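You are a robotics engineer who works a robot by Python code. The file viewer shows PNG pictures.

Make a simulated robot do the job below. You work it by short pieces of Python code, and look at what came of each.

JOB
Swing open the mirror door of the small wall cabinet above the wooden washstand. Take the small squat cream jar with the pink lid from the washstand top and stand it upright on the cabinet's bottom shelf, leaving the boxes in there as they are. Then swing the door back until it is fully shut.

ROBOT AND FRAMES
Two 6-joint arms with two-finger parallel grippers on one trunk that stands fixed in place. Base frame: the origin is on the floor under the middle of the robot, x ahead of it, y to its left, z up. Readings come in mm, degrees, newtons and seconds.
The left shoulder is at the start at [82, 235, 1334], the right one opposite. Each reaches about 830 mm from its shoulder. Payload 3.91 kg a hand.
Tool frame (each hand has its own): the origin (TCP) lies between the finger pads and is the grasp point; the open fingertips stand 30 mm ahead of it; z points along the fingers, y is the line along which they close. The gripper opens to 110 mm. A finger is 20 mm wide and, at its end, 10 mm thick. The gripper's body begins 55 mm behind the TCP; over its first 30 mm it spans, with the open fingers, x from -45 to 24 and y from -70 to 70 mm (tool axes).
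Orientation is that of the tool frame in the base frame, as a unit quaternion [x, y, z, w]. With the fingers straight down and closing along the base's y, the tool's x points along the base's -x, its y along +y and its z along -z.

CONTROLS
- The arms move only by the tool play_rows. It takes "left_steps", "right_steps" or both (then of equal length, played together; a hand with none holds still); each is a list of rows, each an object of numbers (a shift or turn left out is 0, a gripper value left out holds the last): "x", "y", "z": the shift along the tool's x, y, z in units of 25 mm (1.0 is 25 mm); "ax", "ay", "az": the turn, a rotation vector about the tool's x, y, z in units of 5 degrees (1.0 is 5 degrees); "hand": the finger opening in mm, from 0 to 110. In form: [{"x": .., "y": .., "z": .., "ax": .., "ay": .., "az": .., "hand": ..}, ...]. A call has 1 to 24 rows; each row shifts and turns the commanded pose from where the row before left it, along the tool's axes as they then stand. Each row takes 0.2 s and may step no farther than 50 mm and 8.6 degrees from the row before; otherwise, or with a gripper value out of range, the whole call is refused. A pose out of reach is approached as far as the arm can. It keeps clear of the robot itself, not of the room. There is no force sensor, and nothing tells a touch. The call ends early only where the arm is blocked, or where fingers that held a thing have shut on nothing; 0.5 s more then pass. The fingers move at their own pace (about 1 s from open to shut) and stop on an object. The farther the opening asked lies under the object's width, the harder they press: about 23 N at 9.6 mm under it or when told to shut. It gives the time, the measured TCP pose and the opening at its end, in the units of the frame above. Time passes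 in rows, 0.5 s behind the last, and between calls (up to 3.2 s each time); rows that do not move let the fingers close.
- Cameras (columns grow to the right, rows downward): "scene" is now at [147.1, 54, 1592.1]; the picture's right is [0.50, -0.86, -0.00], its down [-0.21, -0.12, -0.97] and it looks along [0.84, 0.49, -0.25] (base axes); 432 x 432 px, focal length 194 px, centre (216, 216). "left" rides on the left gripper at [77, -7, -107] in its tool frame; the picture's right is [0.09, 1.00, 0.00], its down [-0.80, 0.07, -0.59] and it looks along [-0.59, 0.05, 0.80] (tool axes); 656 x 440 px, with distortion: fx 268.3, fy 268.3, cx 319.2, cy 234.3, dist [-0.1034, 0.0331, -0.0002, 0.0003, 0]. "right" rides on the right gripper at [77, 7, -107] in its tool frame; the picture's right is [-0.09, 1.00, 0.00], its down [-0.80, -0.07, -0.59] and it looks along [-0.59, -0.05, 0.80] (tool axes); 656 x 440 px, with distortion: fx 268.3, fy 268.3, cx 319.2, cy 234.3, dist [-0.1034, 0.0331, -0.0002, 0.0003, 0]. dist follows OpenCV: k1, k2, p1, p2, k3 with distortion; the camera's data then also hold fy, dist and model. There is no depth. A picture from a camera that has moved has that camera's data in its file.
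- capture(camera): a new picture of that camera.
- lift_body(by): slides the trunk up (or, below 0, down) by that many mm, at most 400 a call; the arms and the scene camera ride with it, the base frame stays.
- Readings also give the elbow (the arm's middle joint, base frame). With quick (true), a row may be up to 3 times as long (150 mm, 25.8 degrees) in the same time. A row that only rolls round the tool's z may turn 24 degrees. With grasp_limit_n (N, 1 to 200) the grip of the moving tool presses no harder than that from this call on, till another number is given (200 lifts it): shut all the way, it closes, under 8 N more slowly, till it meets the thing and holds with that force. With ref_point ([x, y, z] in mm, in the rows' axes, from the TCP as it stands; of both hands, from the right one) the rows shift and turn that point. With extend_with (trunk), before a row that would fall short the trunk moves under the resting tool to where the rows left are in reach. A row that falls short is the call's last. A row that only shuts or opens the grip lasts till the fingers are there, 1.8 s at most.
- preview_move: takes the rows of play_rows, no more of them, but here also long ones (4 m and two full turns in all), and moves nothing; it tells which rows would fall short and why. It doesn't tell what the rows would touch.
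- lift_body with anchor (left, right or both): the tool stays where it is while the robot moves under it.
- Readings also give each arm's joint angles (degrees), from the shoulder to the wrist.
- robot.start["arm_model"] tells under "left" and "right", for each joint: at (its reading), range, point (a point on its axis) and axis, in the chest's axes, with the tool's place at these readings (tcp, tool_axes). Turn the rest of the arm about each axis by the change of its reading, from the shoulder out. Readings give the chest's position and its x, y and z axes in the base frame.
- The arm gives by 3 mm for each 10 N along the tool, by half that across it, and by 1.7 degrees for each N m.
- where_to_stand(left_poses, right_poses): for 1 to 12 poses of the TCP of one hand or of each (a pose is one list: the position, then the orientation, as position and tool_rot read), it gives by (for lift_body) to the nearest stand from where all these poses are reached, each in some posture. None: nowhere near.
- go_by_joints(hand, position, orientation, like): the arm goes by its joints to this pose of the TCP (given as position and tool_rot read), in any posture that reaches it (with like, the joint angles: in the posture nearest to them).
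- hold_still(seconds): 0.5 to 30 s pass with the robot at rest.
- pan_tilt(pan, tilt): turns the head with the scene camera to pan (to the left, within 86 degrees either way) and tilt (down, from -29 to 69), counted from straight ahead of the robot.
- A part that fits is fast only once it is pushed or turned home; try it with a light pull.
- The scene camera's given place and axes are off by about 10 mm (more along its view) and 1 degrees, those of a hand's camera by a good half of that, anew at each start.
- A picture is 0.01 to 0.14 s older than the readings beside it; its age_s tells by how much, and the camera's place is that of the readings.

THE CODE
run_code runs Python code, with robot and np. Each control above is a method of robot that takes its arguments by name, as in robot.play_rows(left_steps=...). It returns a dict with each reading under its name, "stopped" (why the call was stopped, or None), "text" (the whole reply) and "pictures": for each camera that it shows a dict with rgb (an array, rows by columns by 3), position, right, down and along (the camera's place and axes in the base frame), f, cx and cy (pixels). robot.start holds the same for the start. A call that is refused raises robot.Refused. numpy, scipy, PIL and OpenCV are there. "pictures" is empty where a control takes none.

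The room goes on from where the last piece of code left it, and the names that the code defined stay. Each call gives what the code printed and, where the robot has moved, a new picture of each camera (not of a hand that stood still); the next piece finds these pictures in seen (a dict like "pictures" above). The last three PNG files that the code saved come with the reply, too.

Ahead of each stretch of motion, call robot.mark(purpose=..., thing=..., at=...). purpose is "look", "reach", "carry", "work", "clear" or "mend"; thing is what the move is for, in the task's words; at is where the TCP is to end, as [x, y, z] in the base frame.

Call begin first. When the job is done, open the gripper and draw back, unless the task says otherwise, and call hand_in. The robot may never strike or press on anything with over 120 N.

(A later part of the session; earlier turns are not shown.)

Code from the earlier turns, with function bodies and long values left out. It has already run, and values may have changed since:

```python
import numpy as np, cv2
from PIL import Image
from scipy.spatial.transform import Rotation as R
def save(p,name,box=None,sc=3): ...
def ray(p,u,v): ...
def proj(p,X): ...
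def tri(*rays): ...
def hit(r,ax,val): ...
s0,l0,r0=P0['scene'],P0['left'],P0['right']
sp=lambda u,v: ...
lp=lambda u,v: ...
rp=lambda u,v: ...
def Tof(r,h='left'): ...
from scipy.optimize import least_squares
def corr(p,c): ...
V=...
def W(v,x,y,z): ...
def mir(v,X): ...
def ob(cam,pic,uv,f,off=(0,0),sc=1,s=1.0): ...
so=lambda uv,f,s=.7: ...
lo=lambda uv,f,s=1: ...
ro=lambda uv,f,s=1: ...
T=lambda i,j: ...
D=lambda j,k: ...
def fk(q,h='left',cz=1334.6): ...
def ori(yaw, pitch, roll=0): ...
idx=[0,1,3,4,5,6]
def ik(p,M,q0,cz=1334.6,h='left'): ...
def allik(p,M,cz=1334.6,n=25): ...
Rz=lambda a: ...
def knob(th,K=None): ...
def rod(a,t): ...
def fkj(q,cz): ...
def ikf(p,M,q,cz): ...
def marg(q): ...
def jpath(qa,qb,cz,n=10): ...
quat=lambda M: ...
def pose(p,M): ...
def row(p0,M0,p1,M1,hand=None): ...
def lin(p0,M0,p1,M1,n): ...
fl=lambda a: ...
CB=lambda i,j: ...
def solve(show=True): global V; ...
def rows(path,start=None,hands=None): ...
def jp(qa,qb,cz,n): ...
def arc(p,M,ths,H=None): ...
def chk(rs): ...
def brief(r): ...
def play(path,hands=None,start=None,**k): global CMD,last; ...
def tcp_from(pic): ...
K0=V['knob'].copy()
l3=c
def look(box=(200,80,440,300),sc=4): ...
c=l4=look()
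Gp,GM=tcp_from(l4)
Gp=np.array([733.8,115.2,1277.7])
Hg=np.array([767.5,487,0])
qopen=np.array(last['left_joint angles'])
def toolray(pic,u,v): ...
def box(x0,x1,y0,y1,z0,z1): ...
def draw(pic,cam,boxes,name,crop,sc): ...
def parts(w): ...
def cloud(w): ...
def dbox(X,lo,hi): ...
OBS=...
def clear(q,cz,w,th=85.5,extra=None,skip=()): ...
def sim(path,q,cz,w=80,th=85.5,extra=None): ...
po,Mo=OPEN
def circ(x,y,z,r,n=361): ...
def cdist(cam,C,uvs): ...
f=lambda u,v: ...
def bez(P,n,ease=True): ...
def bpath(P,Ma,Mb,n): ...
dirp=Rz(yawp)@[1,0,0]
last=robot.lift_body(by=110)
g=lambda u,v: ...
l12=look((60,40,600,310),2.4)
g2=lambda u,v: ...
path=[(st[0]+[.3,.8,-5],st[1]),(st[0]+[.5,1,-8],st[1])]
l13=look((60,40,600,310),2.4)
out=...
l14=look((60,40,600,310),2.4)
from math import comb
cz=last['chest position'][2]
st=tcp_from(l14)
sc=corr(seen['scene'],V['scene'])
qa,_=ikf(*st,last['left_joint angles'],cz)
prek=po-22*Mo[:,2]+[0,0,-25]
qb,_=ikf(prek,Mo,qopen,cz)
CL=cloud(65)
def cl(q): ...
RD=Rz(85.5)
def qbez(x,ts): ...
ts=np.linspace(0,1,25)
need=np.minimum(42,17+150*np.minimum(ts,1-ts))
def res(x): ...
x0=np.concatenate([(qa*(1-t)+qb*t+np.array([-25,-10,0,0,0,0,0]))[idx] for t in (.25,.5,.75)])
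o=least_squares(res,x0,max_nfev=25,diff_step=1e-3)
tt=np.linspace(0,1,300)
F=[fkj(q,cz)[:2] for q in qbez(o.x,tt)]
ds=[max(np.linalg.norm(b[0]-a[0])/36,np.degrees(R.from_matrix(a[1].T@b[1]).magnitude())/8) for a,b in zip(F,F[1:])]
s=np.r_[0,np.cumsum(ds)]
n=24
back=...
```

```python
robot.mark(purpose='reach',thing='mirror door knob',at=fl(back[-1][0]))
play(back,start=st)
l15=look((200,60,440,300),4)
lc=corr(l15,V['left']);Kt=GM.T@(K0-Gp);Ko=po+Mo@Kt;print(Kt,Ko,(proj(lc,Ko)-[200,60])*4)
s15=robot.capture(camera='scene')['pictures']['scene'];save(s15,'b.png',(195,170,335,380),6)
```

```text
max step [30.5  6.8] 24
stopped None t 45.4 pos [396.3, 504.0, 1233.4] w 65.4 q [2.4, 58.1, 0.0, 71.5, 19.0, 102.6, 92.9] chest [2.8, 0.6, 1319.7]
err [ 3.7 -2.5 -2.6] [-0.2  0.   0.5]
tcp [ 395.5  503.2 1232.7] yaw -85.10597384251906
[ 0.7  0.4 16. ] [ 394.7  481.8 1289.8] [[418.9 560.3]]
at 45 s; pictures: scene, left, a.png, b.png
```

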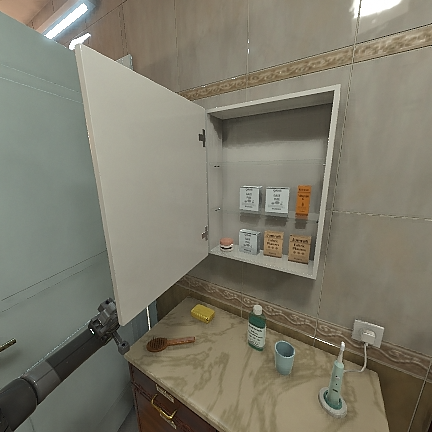

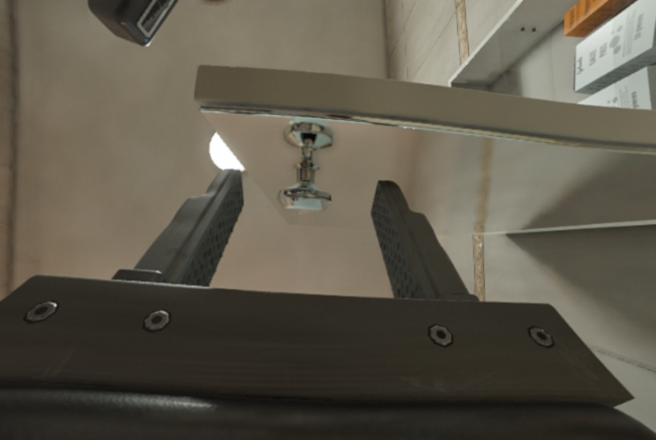

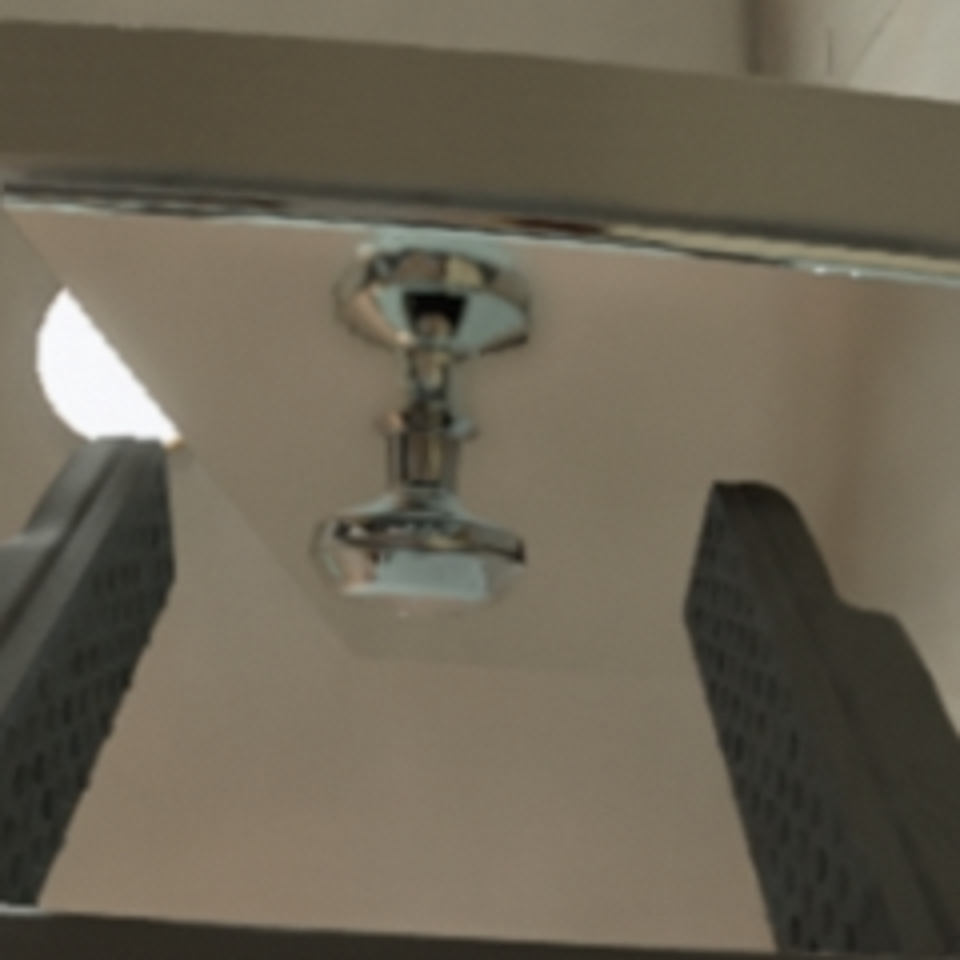

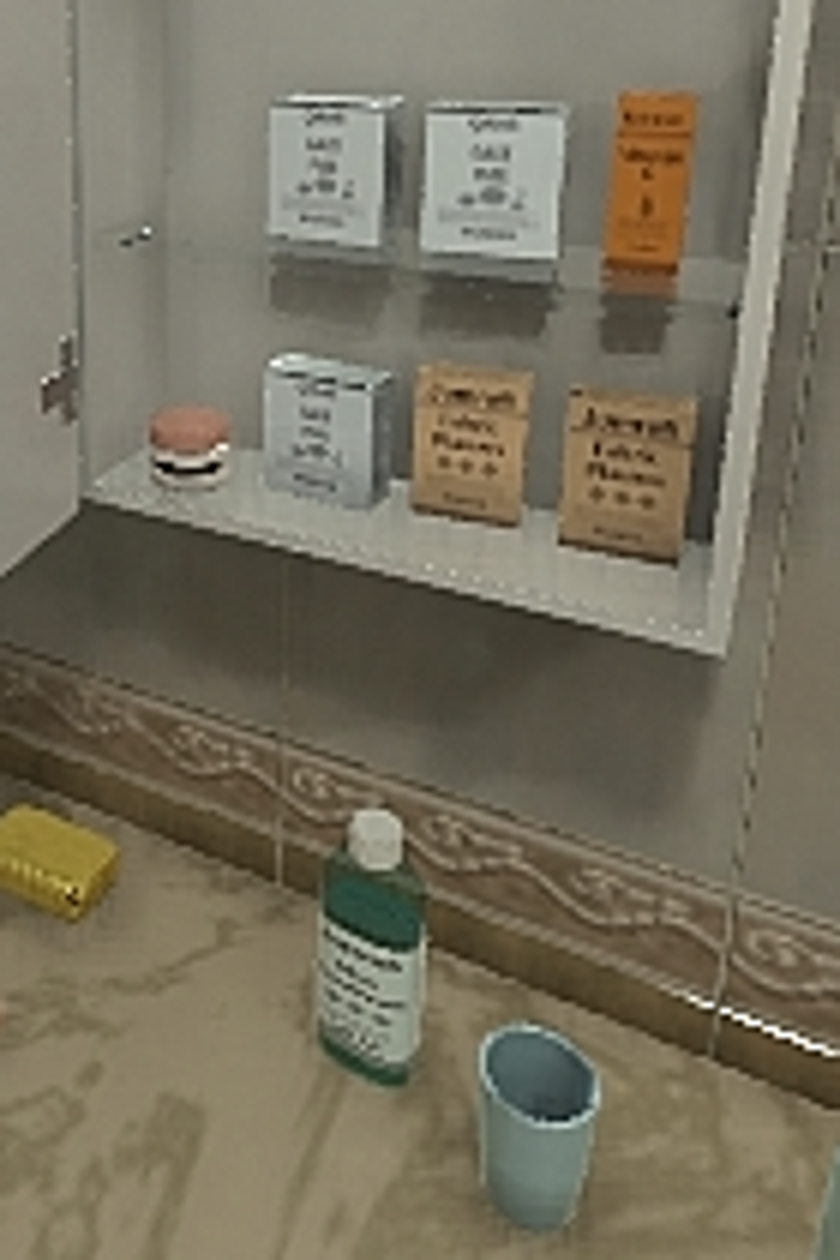

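```python
st=tcp_from(l15);Gk=po+[0,0,-1]
path=[(st[0]+(Gk-st[0])*t,Mo) for t in (.35,.7,.92,1)]
robot.mark(purpose='reach',thing='mirror door knob',at=fl(Gk))
play(path,[56]*4,start=st)
l16=look()
p,M=tcp_from(l16);print('want',(proj(corr(l16,V['left']),p+17*M[:,2])-[200,80])*4)
```

```text
max step [15.9  0.5] 4
stopped None t 46.7 pos [394.0, 492.6, 1277.7] w 56.3 q [0.2, 63.6, 0.0, 79.7, 24.3, 96.8, 90.7] chest [2.7, 0.7, 1319.7]
err [0.4 0.2 0.8] [-0.1  0.1 -0. ]
tcp [ 394.4  491.5 1277.3] yaw -85.59943564229162
want [[432.5 505.5]]
at 47 s; pictures: scene, left, a.png
```

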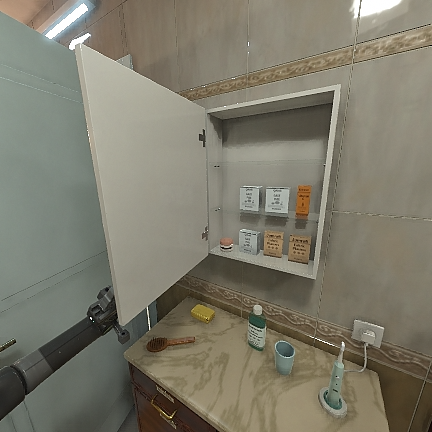

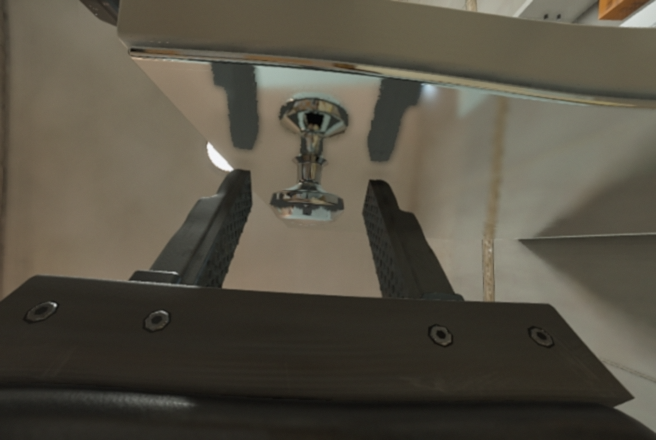

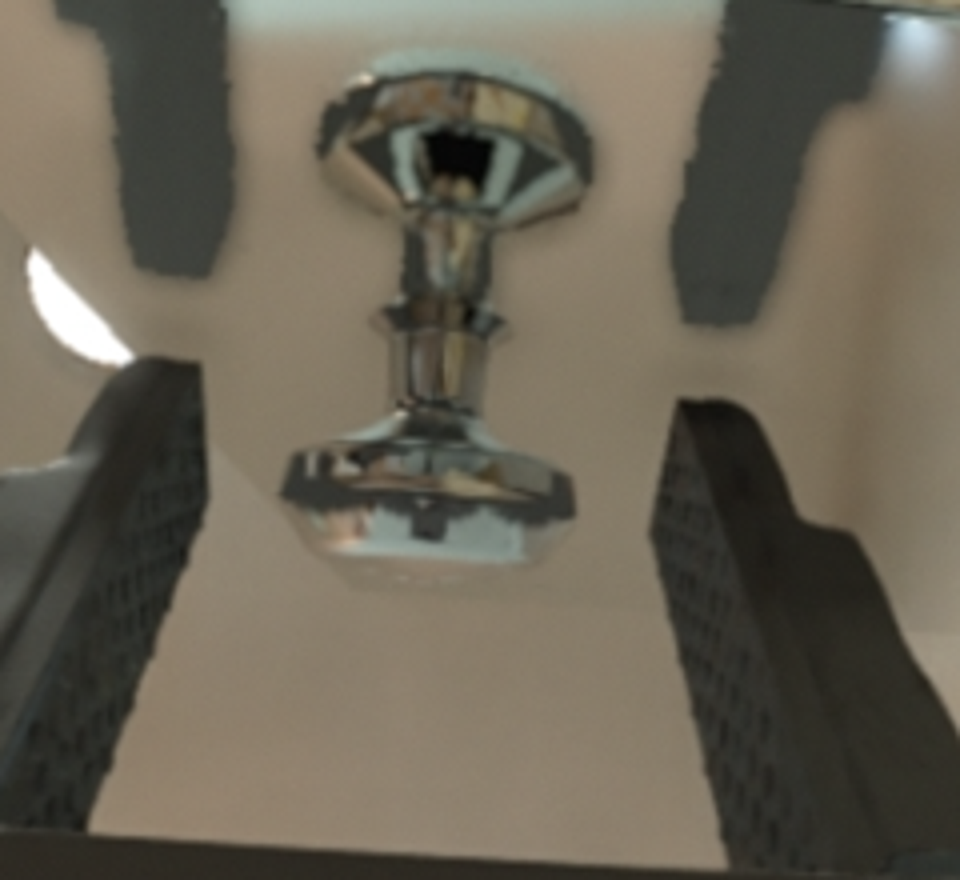

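```python
st=tcp_from(l16);st=((st[0]+np.array(last['left_position']))/2,st[1])
path=[st]+arc(Gp,GM,[83.5,80,75.5,70.5,65.5,60.5,55.5,50.5,45.5,40.5,35.5,30.5,25.5,20.5,16,12,8.5,5.5,3.3,1.7,.7,0])
robot.mark(purpose='work',thing='mirror door',at=fl(Gp))
play(path,[0]*len(path),start=st)
l17=look(None)
Image.fromarray(np.vstack([l4['rgb'][:240],l17['rgb'][:240]])).resize((1312,960),Image.BICUBIC).save('a.png')
```

```text
max step [32.6  5. ] 23
stopped None t 52.2 pos [731.6, 115.9, 1277.7] w 34.2 q [42.4, -5.0, 0.0, 65.6, 14.0, 35.8, -21.5] chest [4.8, -0.3, 1319.4]
err [-2.2  0.7  0. ] [-0.1 -0.1 -0.2]
tcp [ 732.3  116.1 1278.9] yaw -0.07100491629277042
at 52 s; pictures: scene, left, a.png
```

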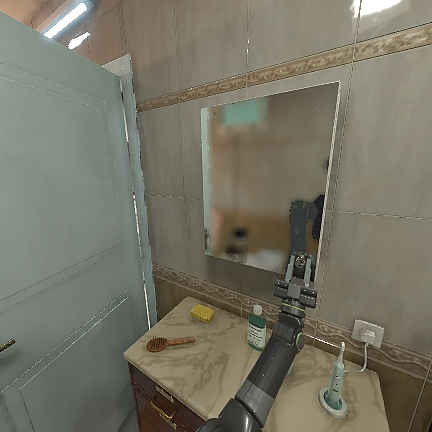

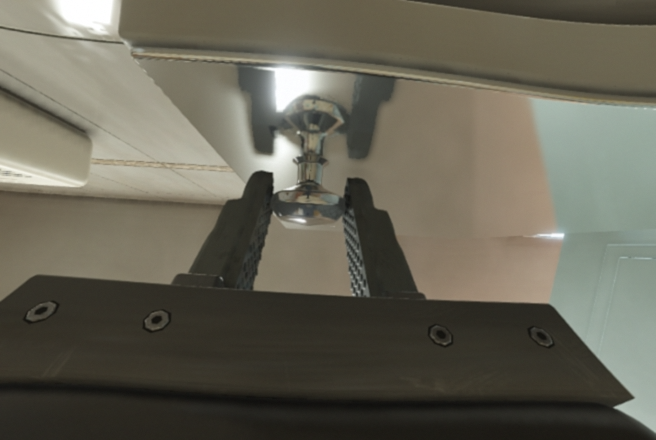

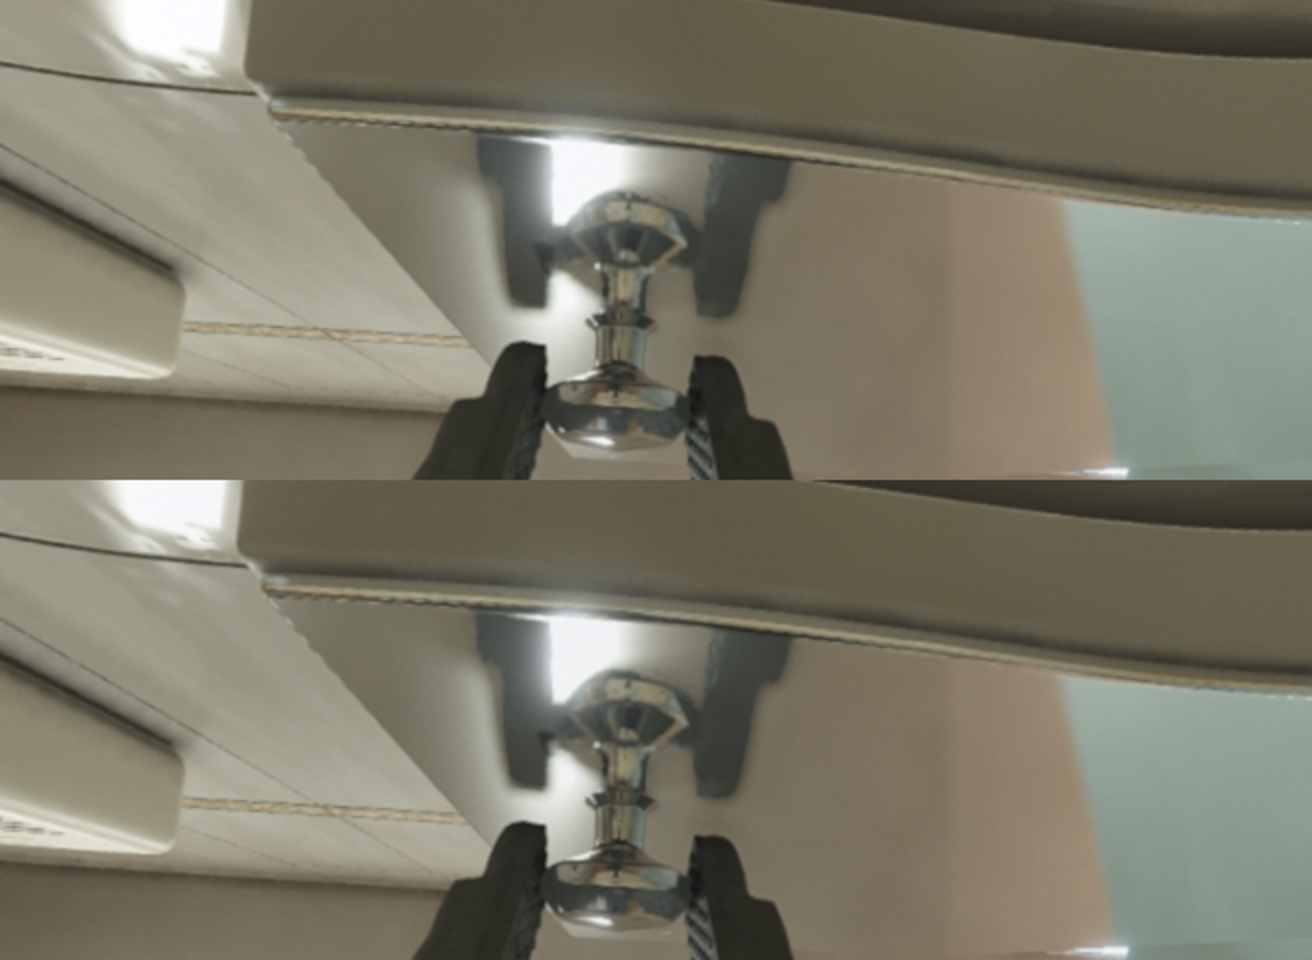

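```python
st=CMD;path=[(st[0]+[3,-.3,0],st[1])]
robot.mark(purpose='work',thing='mirror door',at=fl(path[-1][0]))
play(path,start=st)
l18=look(None)
Image.fromarray(np.clip(np.vstack([x['rgb'][:120,400:] for x in (l4,l17,l18)])*1.8,0,255).astype(np.uint8)).resize((768,1080),Image.BICUBIC).save('a.png')
```

```text
max step [3. 0.] 1
stopped None t 52.8 pos [733.1, 116.7, 1278.3] w 34.2 q [42.9, -5.0, 0.0, 64.7, 14.4, 36.3, -21.9] chest [5.4, 0.7, 1319.2]
err [-3.7  1.8  0.6] [-0.2 -0.2 -0. ]
tcp [ 733.6  114.2 1277.3] yaw 0.2513000934332105
at 53 s; pictures: scene, a.png
```

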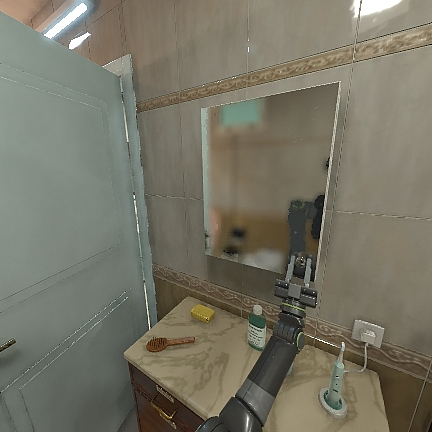

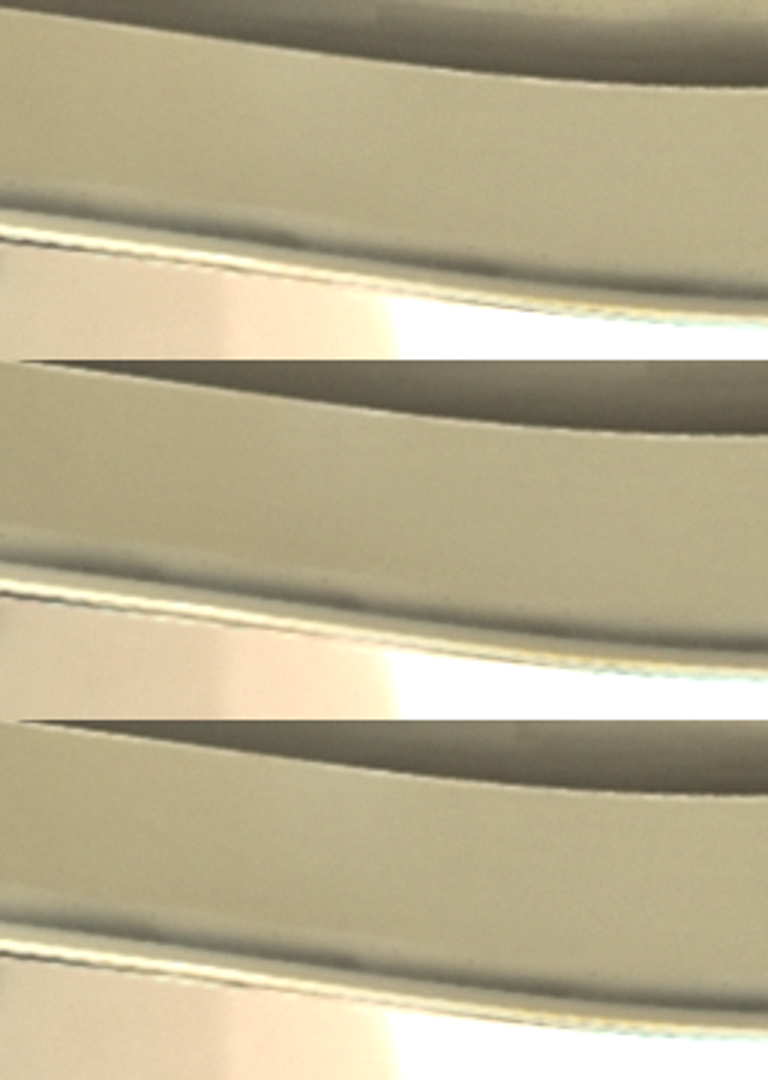

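```python
for u in (560,600,640):
    for x in (l3,l4,l17,l18): print(u,np.round(x['rgb'][:34,u-6:u+6].astype(float).mean((1,2))).astype(int))
for x in (l3,l4,l17,l18):
    c=corr(x,V['left']);g=x['rgb'].astype(float).mean(2)
    v=25+np.argmin(g[25:55,58:63].mean(1));print(v,tcp_from(x)[0])
```

```text
560 [ 65  64  63  62  61  59  57  57  55  53  52  49  49  66  98 107 101  98  98  98  98  99  99  99  98  98  98  98  98  98  98  98  98  98]
560 [ 86  85  83  77  72  70  68  66  64  62  61  60  57  56  54  53  54  53  52  50  49  47  45  54  83 100  97  94  94  94  94  94  94  94]
560 [ 66  65  65  65  64  63  61  60  59  58  56  54  53  52  50  49  48  46  45  49  76 102  99  93  92  92  92  92  92  93  92  92  92  92]
560 [ 70  70  69  69  68  66  64  62  60  59  57  54  53  53  52  50  49  48  46  50  75 101 100  94  93  94  94  93  94  94  93  94  94  93]
600 [ 72  71  70  67  64  61  58  56  56  55  53  52  50  49  47  47  68 101 104  99  98  98  98  98  98  98  98  98  98  98  98  98  98  98]
600 [ 93  92  91  90  89  86  82  78  74  72  68  66  63  61  60  58  56  55  53  52  52  51  50  48  46  45  47  73 103 103  96  94  94  94]
600 [ 70  70  70  69  67  66  65  63  62  61  59  58  56  55  54  53  52  50  49  47  46  44  45  67  98 100  94  93  93  93  92  93  93  93]
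600 [77 74 71 70 68 66 64 62 62 61 59 57 56 55 55 54 54 52 50 49 48 46 46 66 97 99 95 94 94 94 93 94 94 94]
640 [ 71  68  66  63  61  60  58  55  53  52  52  52  50  48  47  45  44  68 105 108 100  98  98  98  98  98  98  98  98  97  98  98  97  98]
640 [ 91  89  88  86  85  84  82  78  75  72  70  67  65  63  60  58  56  55  54  52  51  50  50  49  48  46  45  42  52  84 105 100  96  95]
640 [ 69  67  64  64  63  62  61  60  59  59  59  58  57  56  54  52  51  51  50  49  47  46  44  42  55  88 102  97  93  93  93  94  93  93]
640 [ 82  77  74  72  70  68  66  65  62  61  60  59  57  56  54  52  51  52  51  50  47  46  44  42  53  86 102  98  94  94  95  95  95  95]
40 [ 731.1  118.5 1276.2]
40 [ 734.   114.6 1278.3]
36 [ 732.3  116.1 1278.9]
39 [ 733.6  114.2 1277.3]
at 53 s; pictures: none, as the robot has not moved
```

```python
st=CMD;path=[(st[0]+[2.2,-.2,0],st[1])]
robot.mark(purpose='work',thing='mirror door',at=fl(path[-1][0]))
play(path,start=st)
l19=look(None)
for u in (600,640):
    for x in (l4,l18,l19): print(u,np.round(x['rgb'][:34,u-6:u+6].astype(float).mean((1,2))).astype(int))
```

```text
max step [2.2 0. ] 1
stopped None t 53.3 pos [733.6, 116.7, 1278.3] w 34.2 q [43.2, -4.9, 0.0, 64.0, 14.5, 36.8, -21.9] chest [3.9, 1.0, 1319.4]
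err [-5.4  2.   0.6] [-0.1 -0.3 -0.1]
tcp [ 734.5  114.4 1278.1] yaw 0.33042601357779394
600 [ 93  92  91  90  89  86  82  78  74  72  68  66  63  61  60  58  56  55  53  52  52  51  50  48  46  45  47  73 103 103  96  94  94  94]
600 [77 74 71 70 68 66 64 62 62 61 59 57 56 55 55 54 54 52 50 49 48 46 46 66 97 99 95 94 94 94 93 94 94 94]
600 [86 83 78 74 71 69 67 64 62 61 59 57 55 54 53 52 52 51 49 48 47 46 44 58 87 99 94 92 92 92 92 92 92 92]
640 [ 91  89  88  86  85  84  82  78  75  72  70  67  65  63  60  58  56  55  54  52  51  50  50  49  48  46  45  42  52  84 105 100  96  95]
640 [ 82  77  74  72  70  68  66  65  62  61  60  59  57  56  54  52  51  52  51  50  47  46  44  42  53  86 102  98  94  94  95  95  95  95]
640 [ 90  89  86  81  78  74  71  68  65  62  60  58  56  55  53  51  49  49  49  48  47  45  44  42  46  74 101  98  92  92  92  92  92  93]
at 53 s; pictures: scene
```

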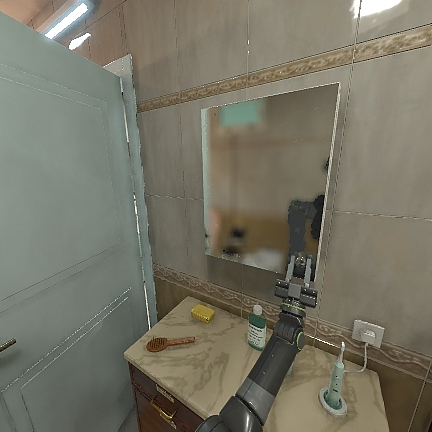

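```python
st=Tof(last)
path=[(st[0]+np.array(d),st[1]) for d in ((0,0,0),(-8,0,-7),(-28,0,-20),(-55,4,-32),(-85,12,-42),(-105,20,-46))]
robot.mark(purpose='clear',thing='mirror door knob',at=fl(path[-1][0]))
play(path,[70,80,95,110,110,110],start=st)
l20=look(None)
lc=corr(l20,V['left']);kc=np.array([[744.5,115.7+17*np.cos(a),1289.5+17*np.sin(a)] for a in np.linspace(0,2*np.pi,40)])
draw(l20,'left',[kc],'a.png',(220,0,380,140),6)
sf=robot.capture(camera='scene')['pictures']['scene']
Image.fromarray(np.hstack([s0['rgb'][60:,110:400],sf['rgb'][60:,110:400]])).resize((1450,930),Image.BICUBIC).save('b.png')
```

```text
max step [32.6  0. ] 6
stopped None t 56.3 pos [630.2, 137.2, 1232.0] w 110.0 q [22.5, -9.1, 0.0, 88.2, -0.3, 31.1, -11.1] chest [3.9, -2.3, 1319.6]
err [ 1.6  0.5 -0.3] [ 0.2  0.1 -0.3]
tcp [ 630.   134.7 1231.8] yaw 0.0007115125587211059
at 56 s; pictures: scene, left, a.png, b.png
```

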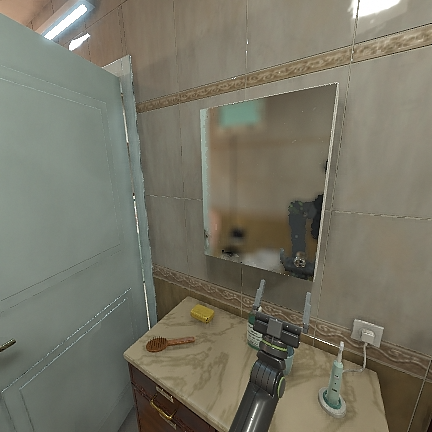

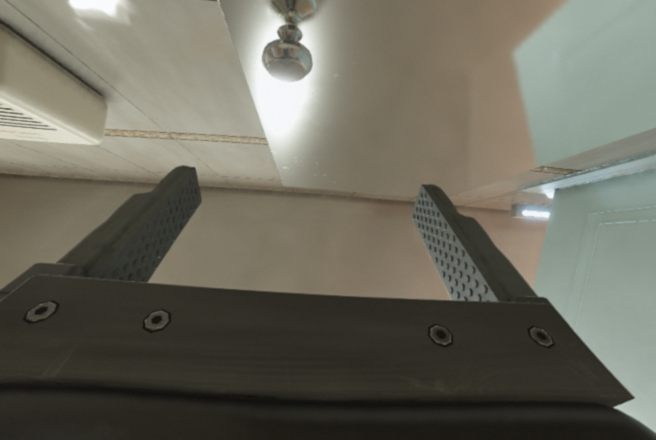

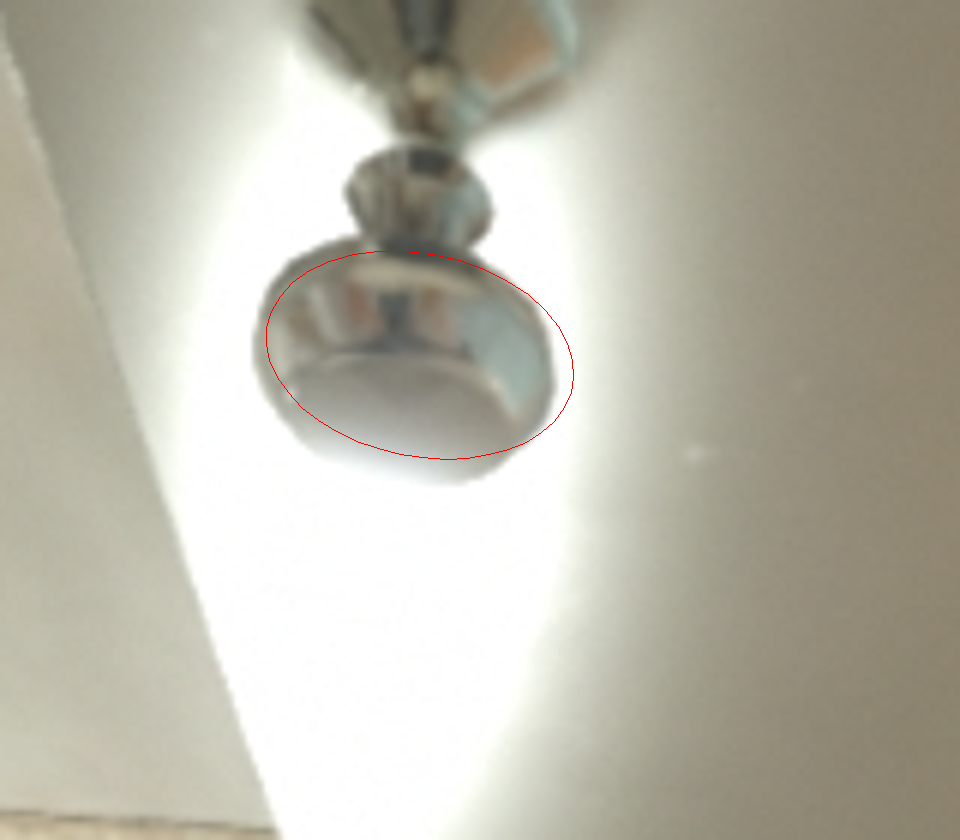

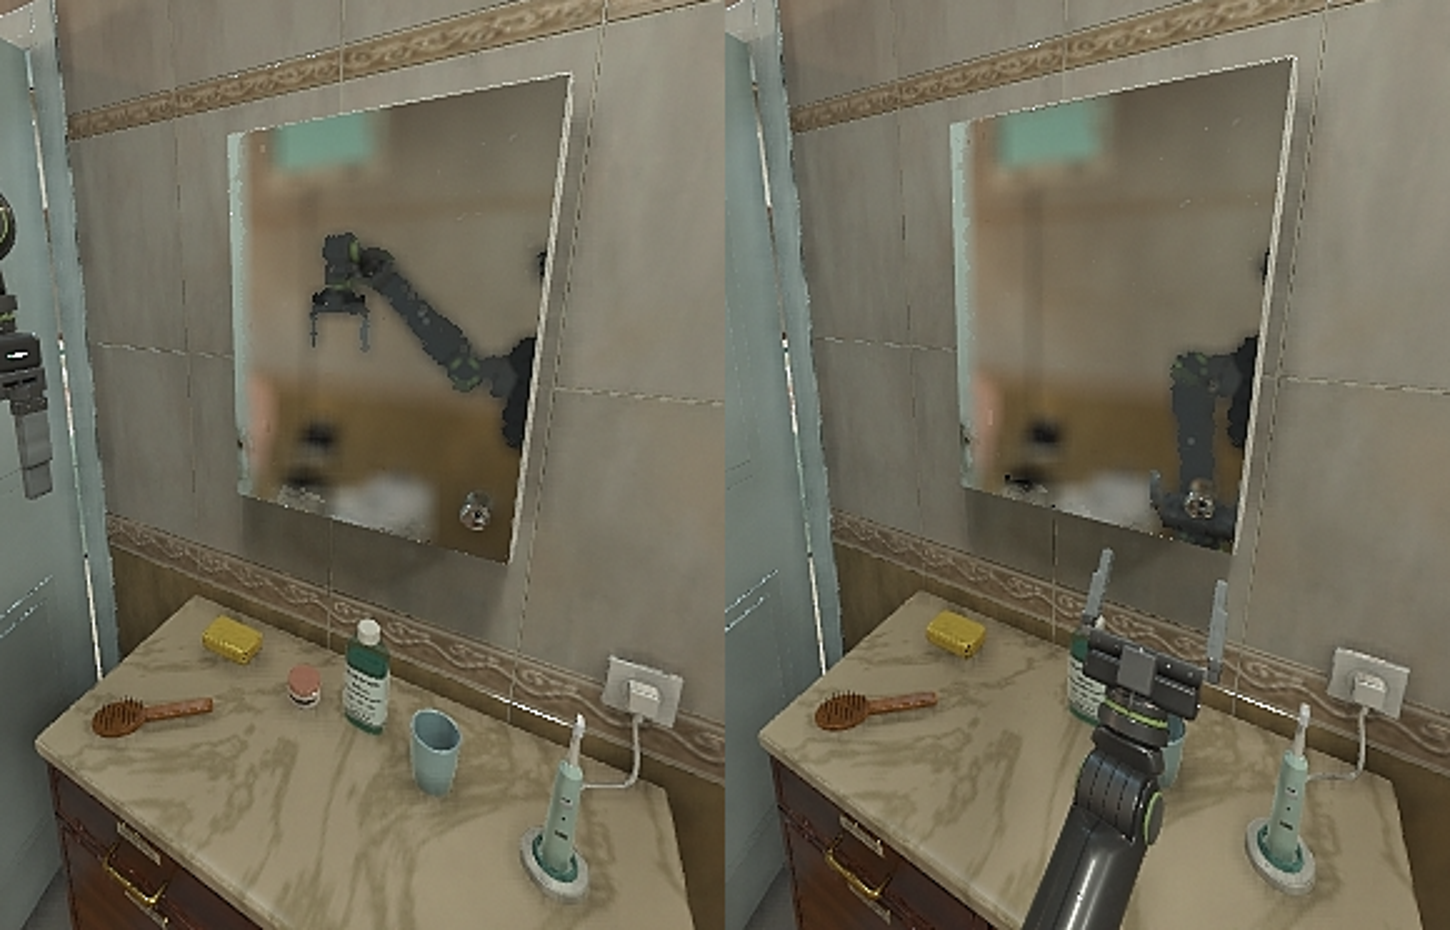

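Request:
hand_in()

```text
Handed in.
```

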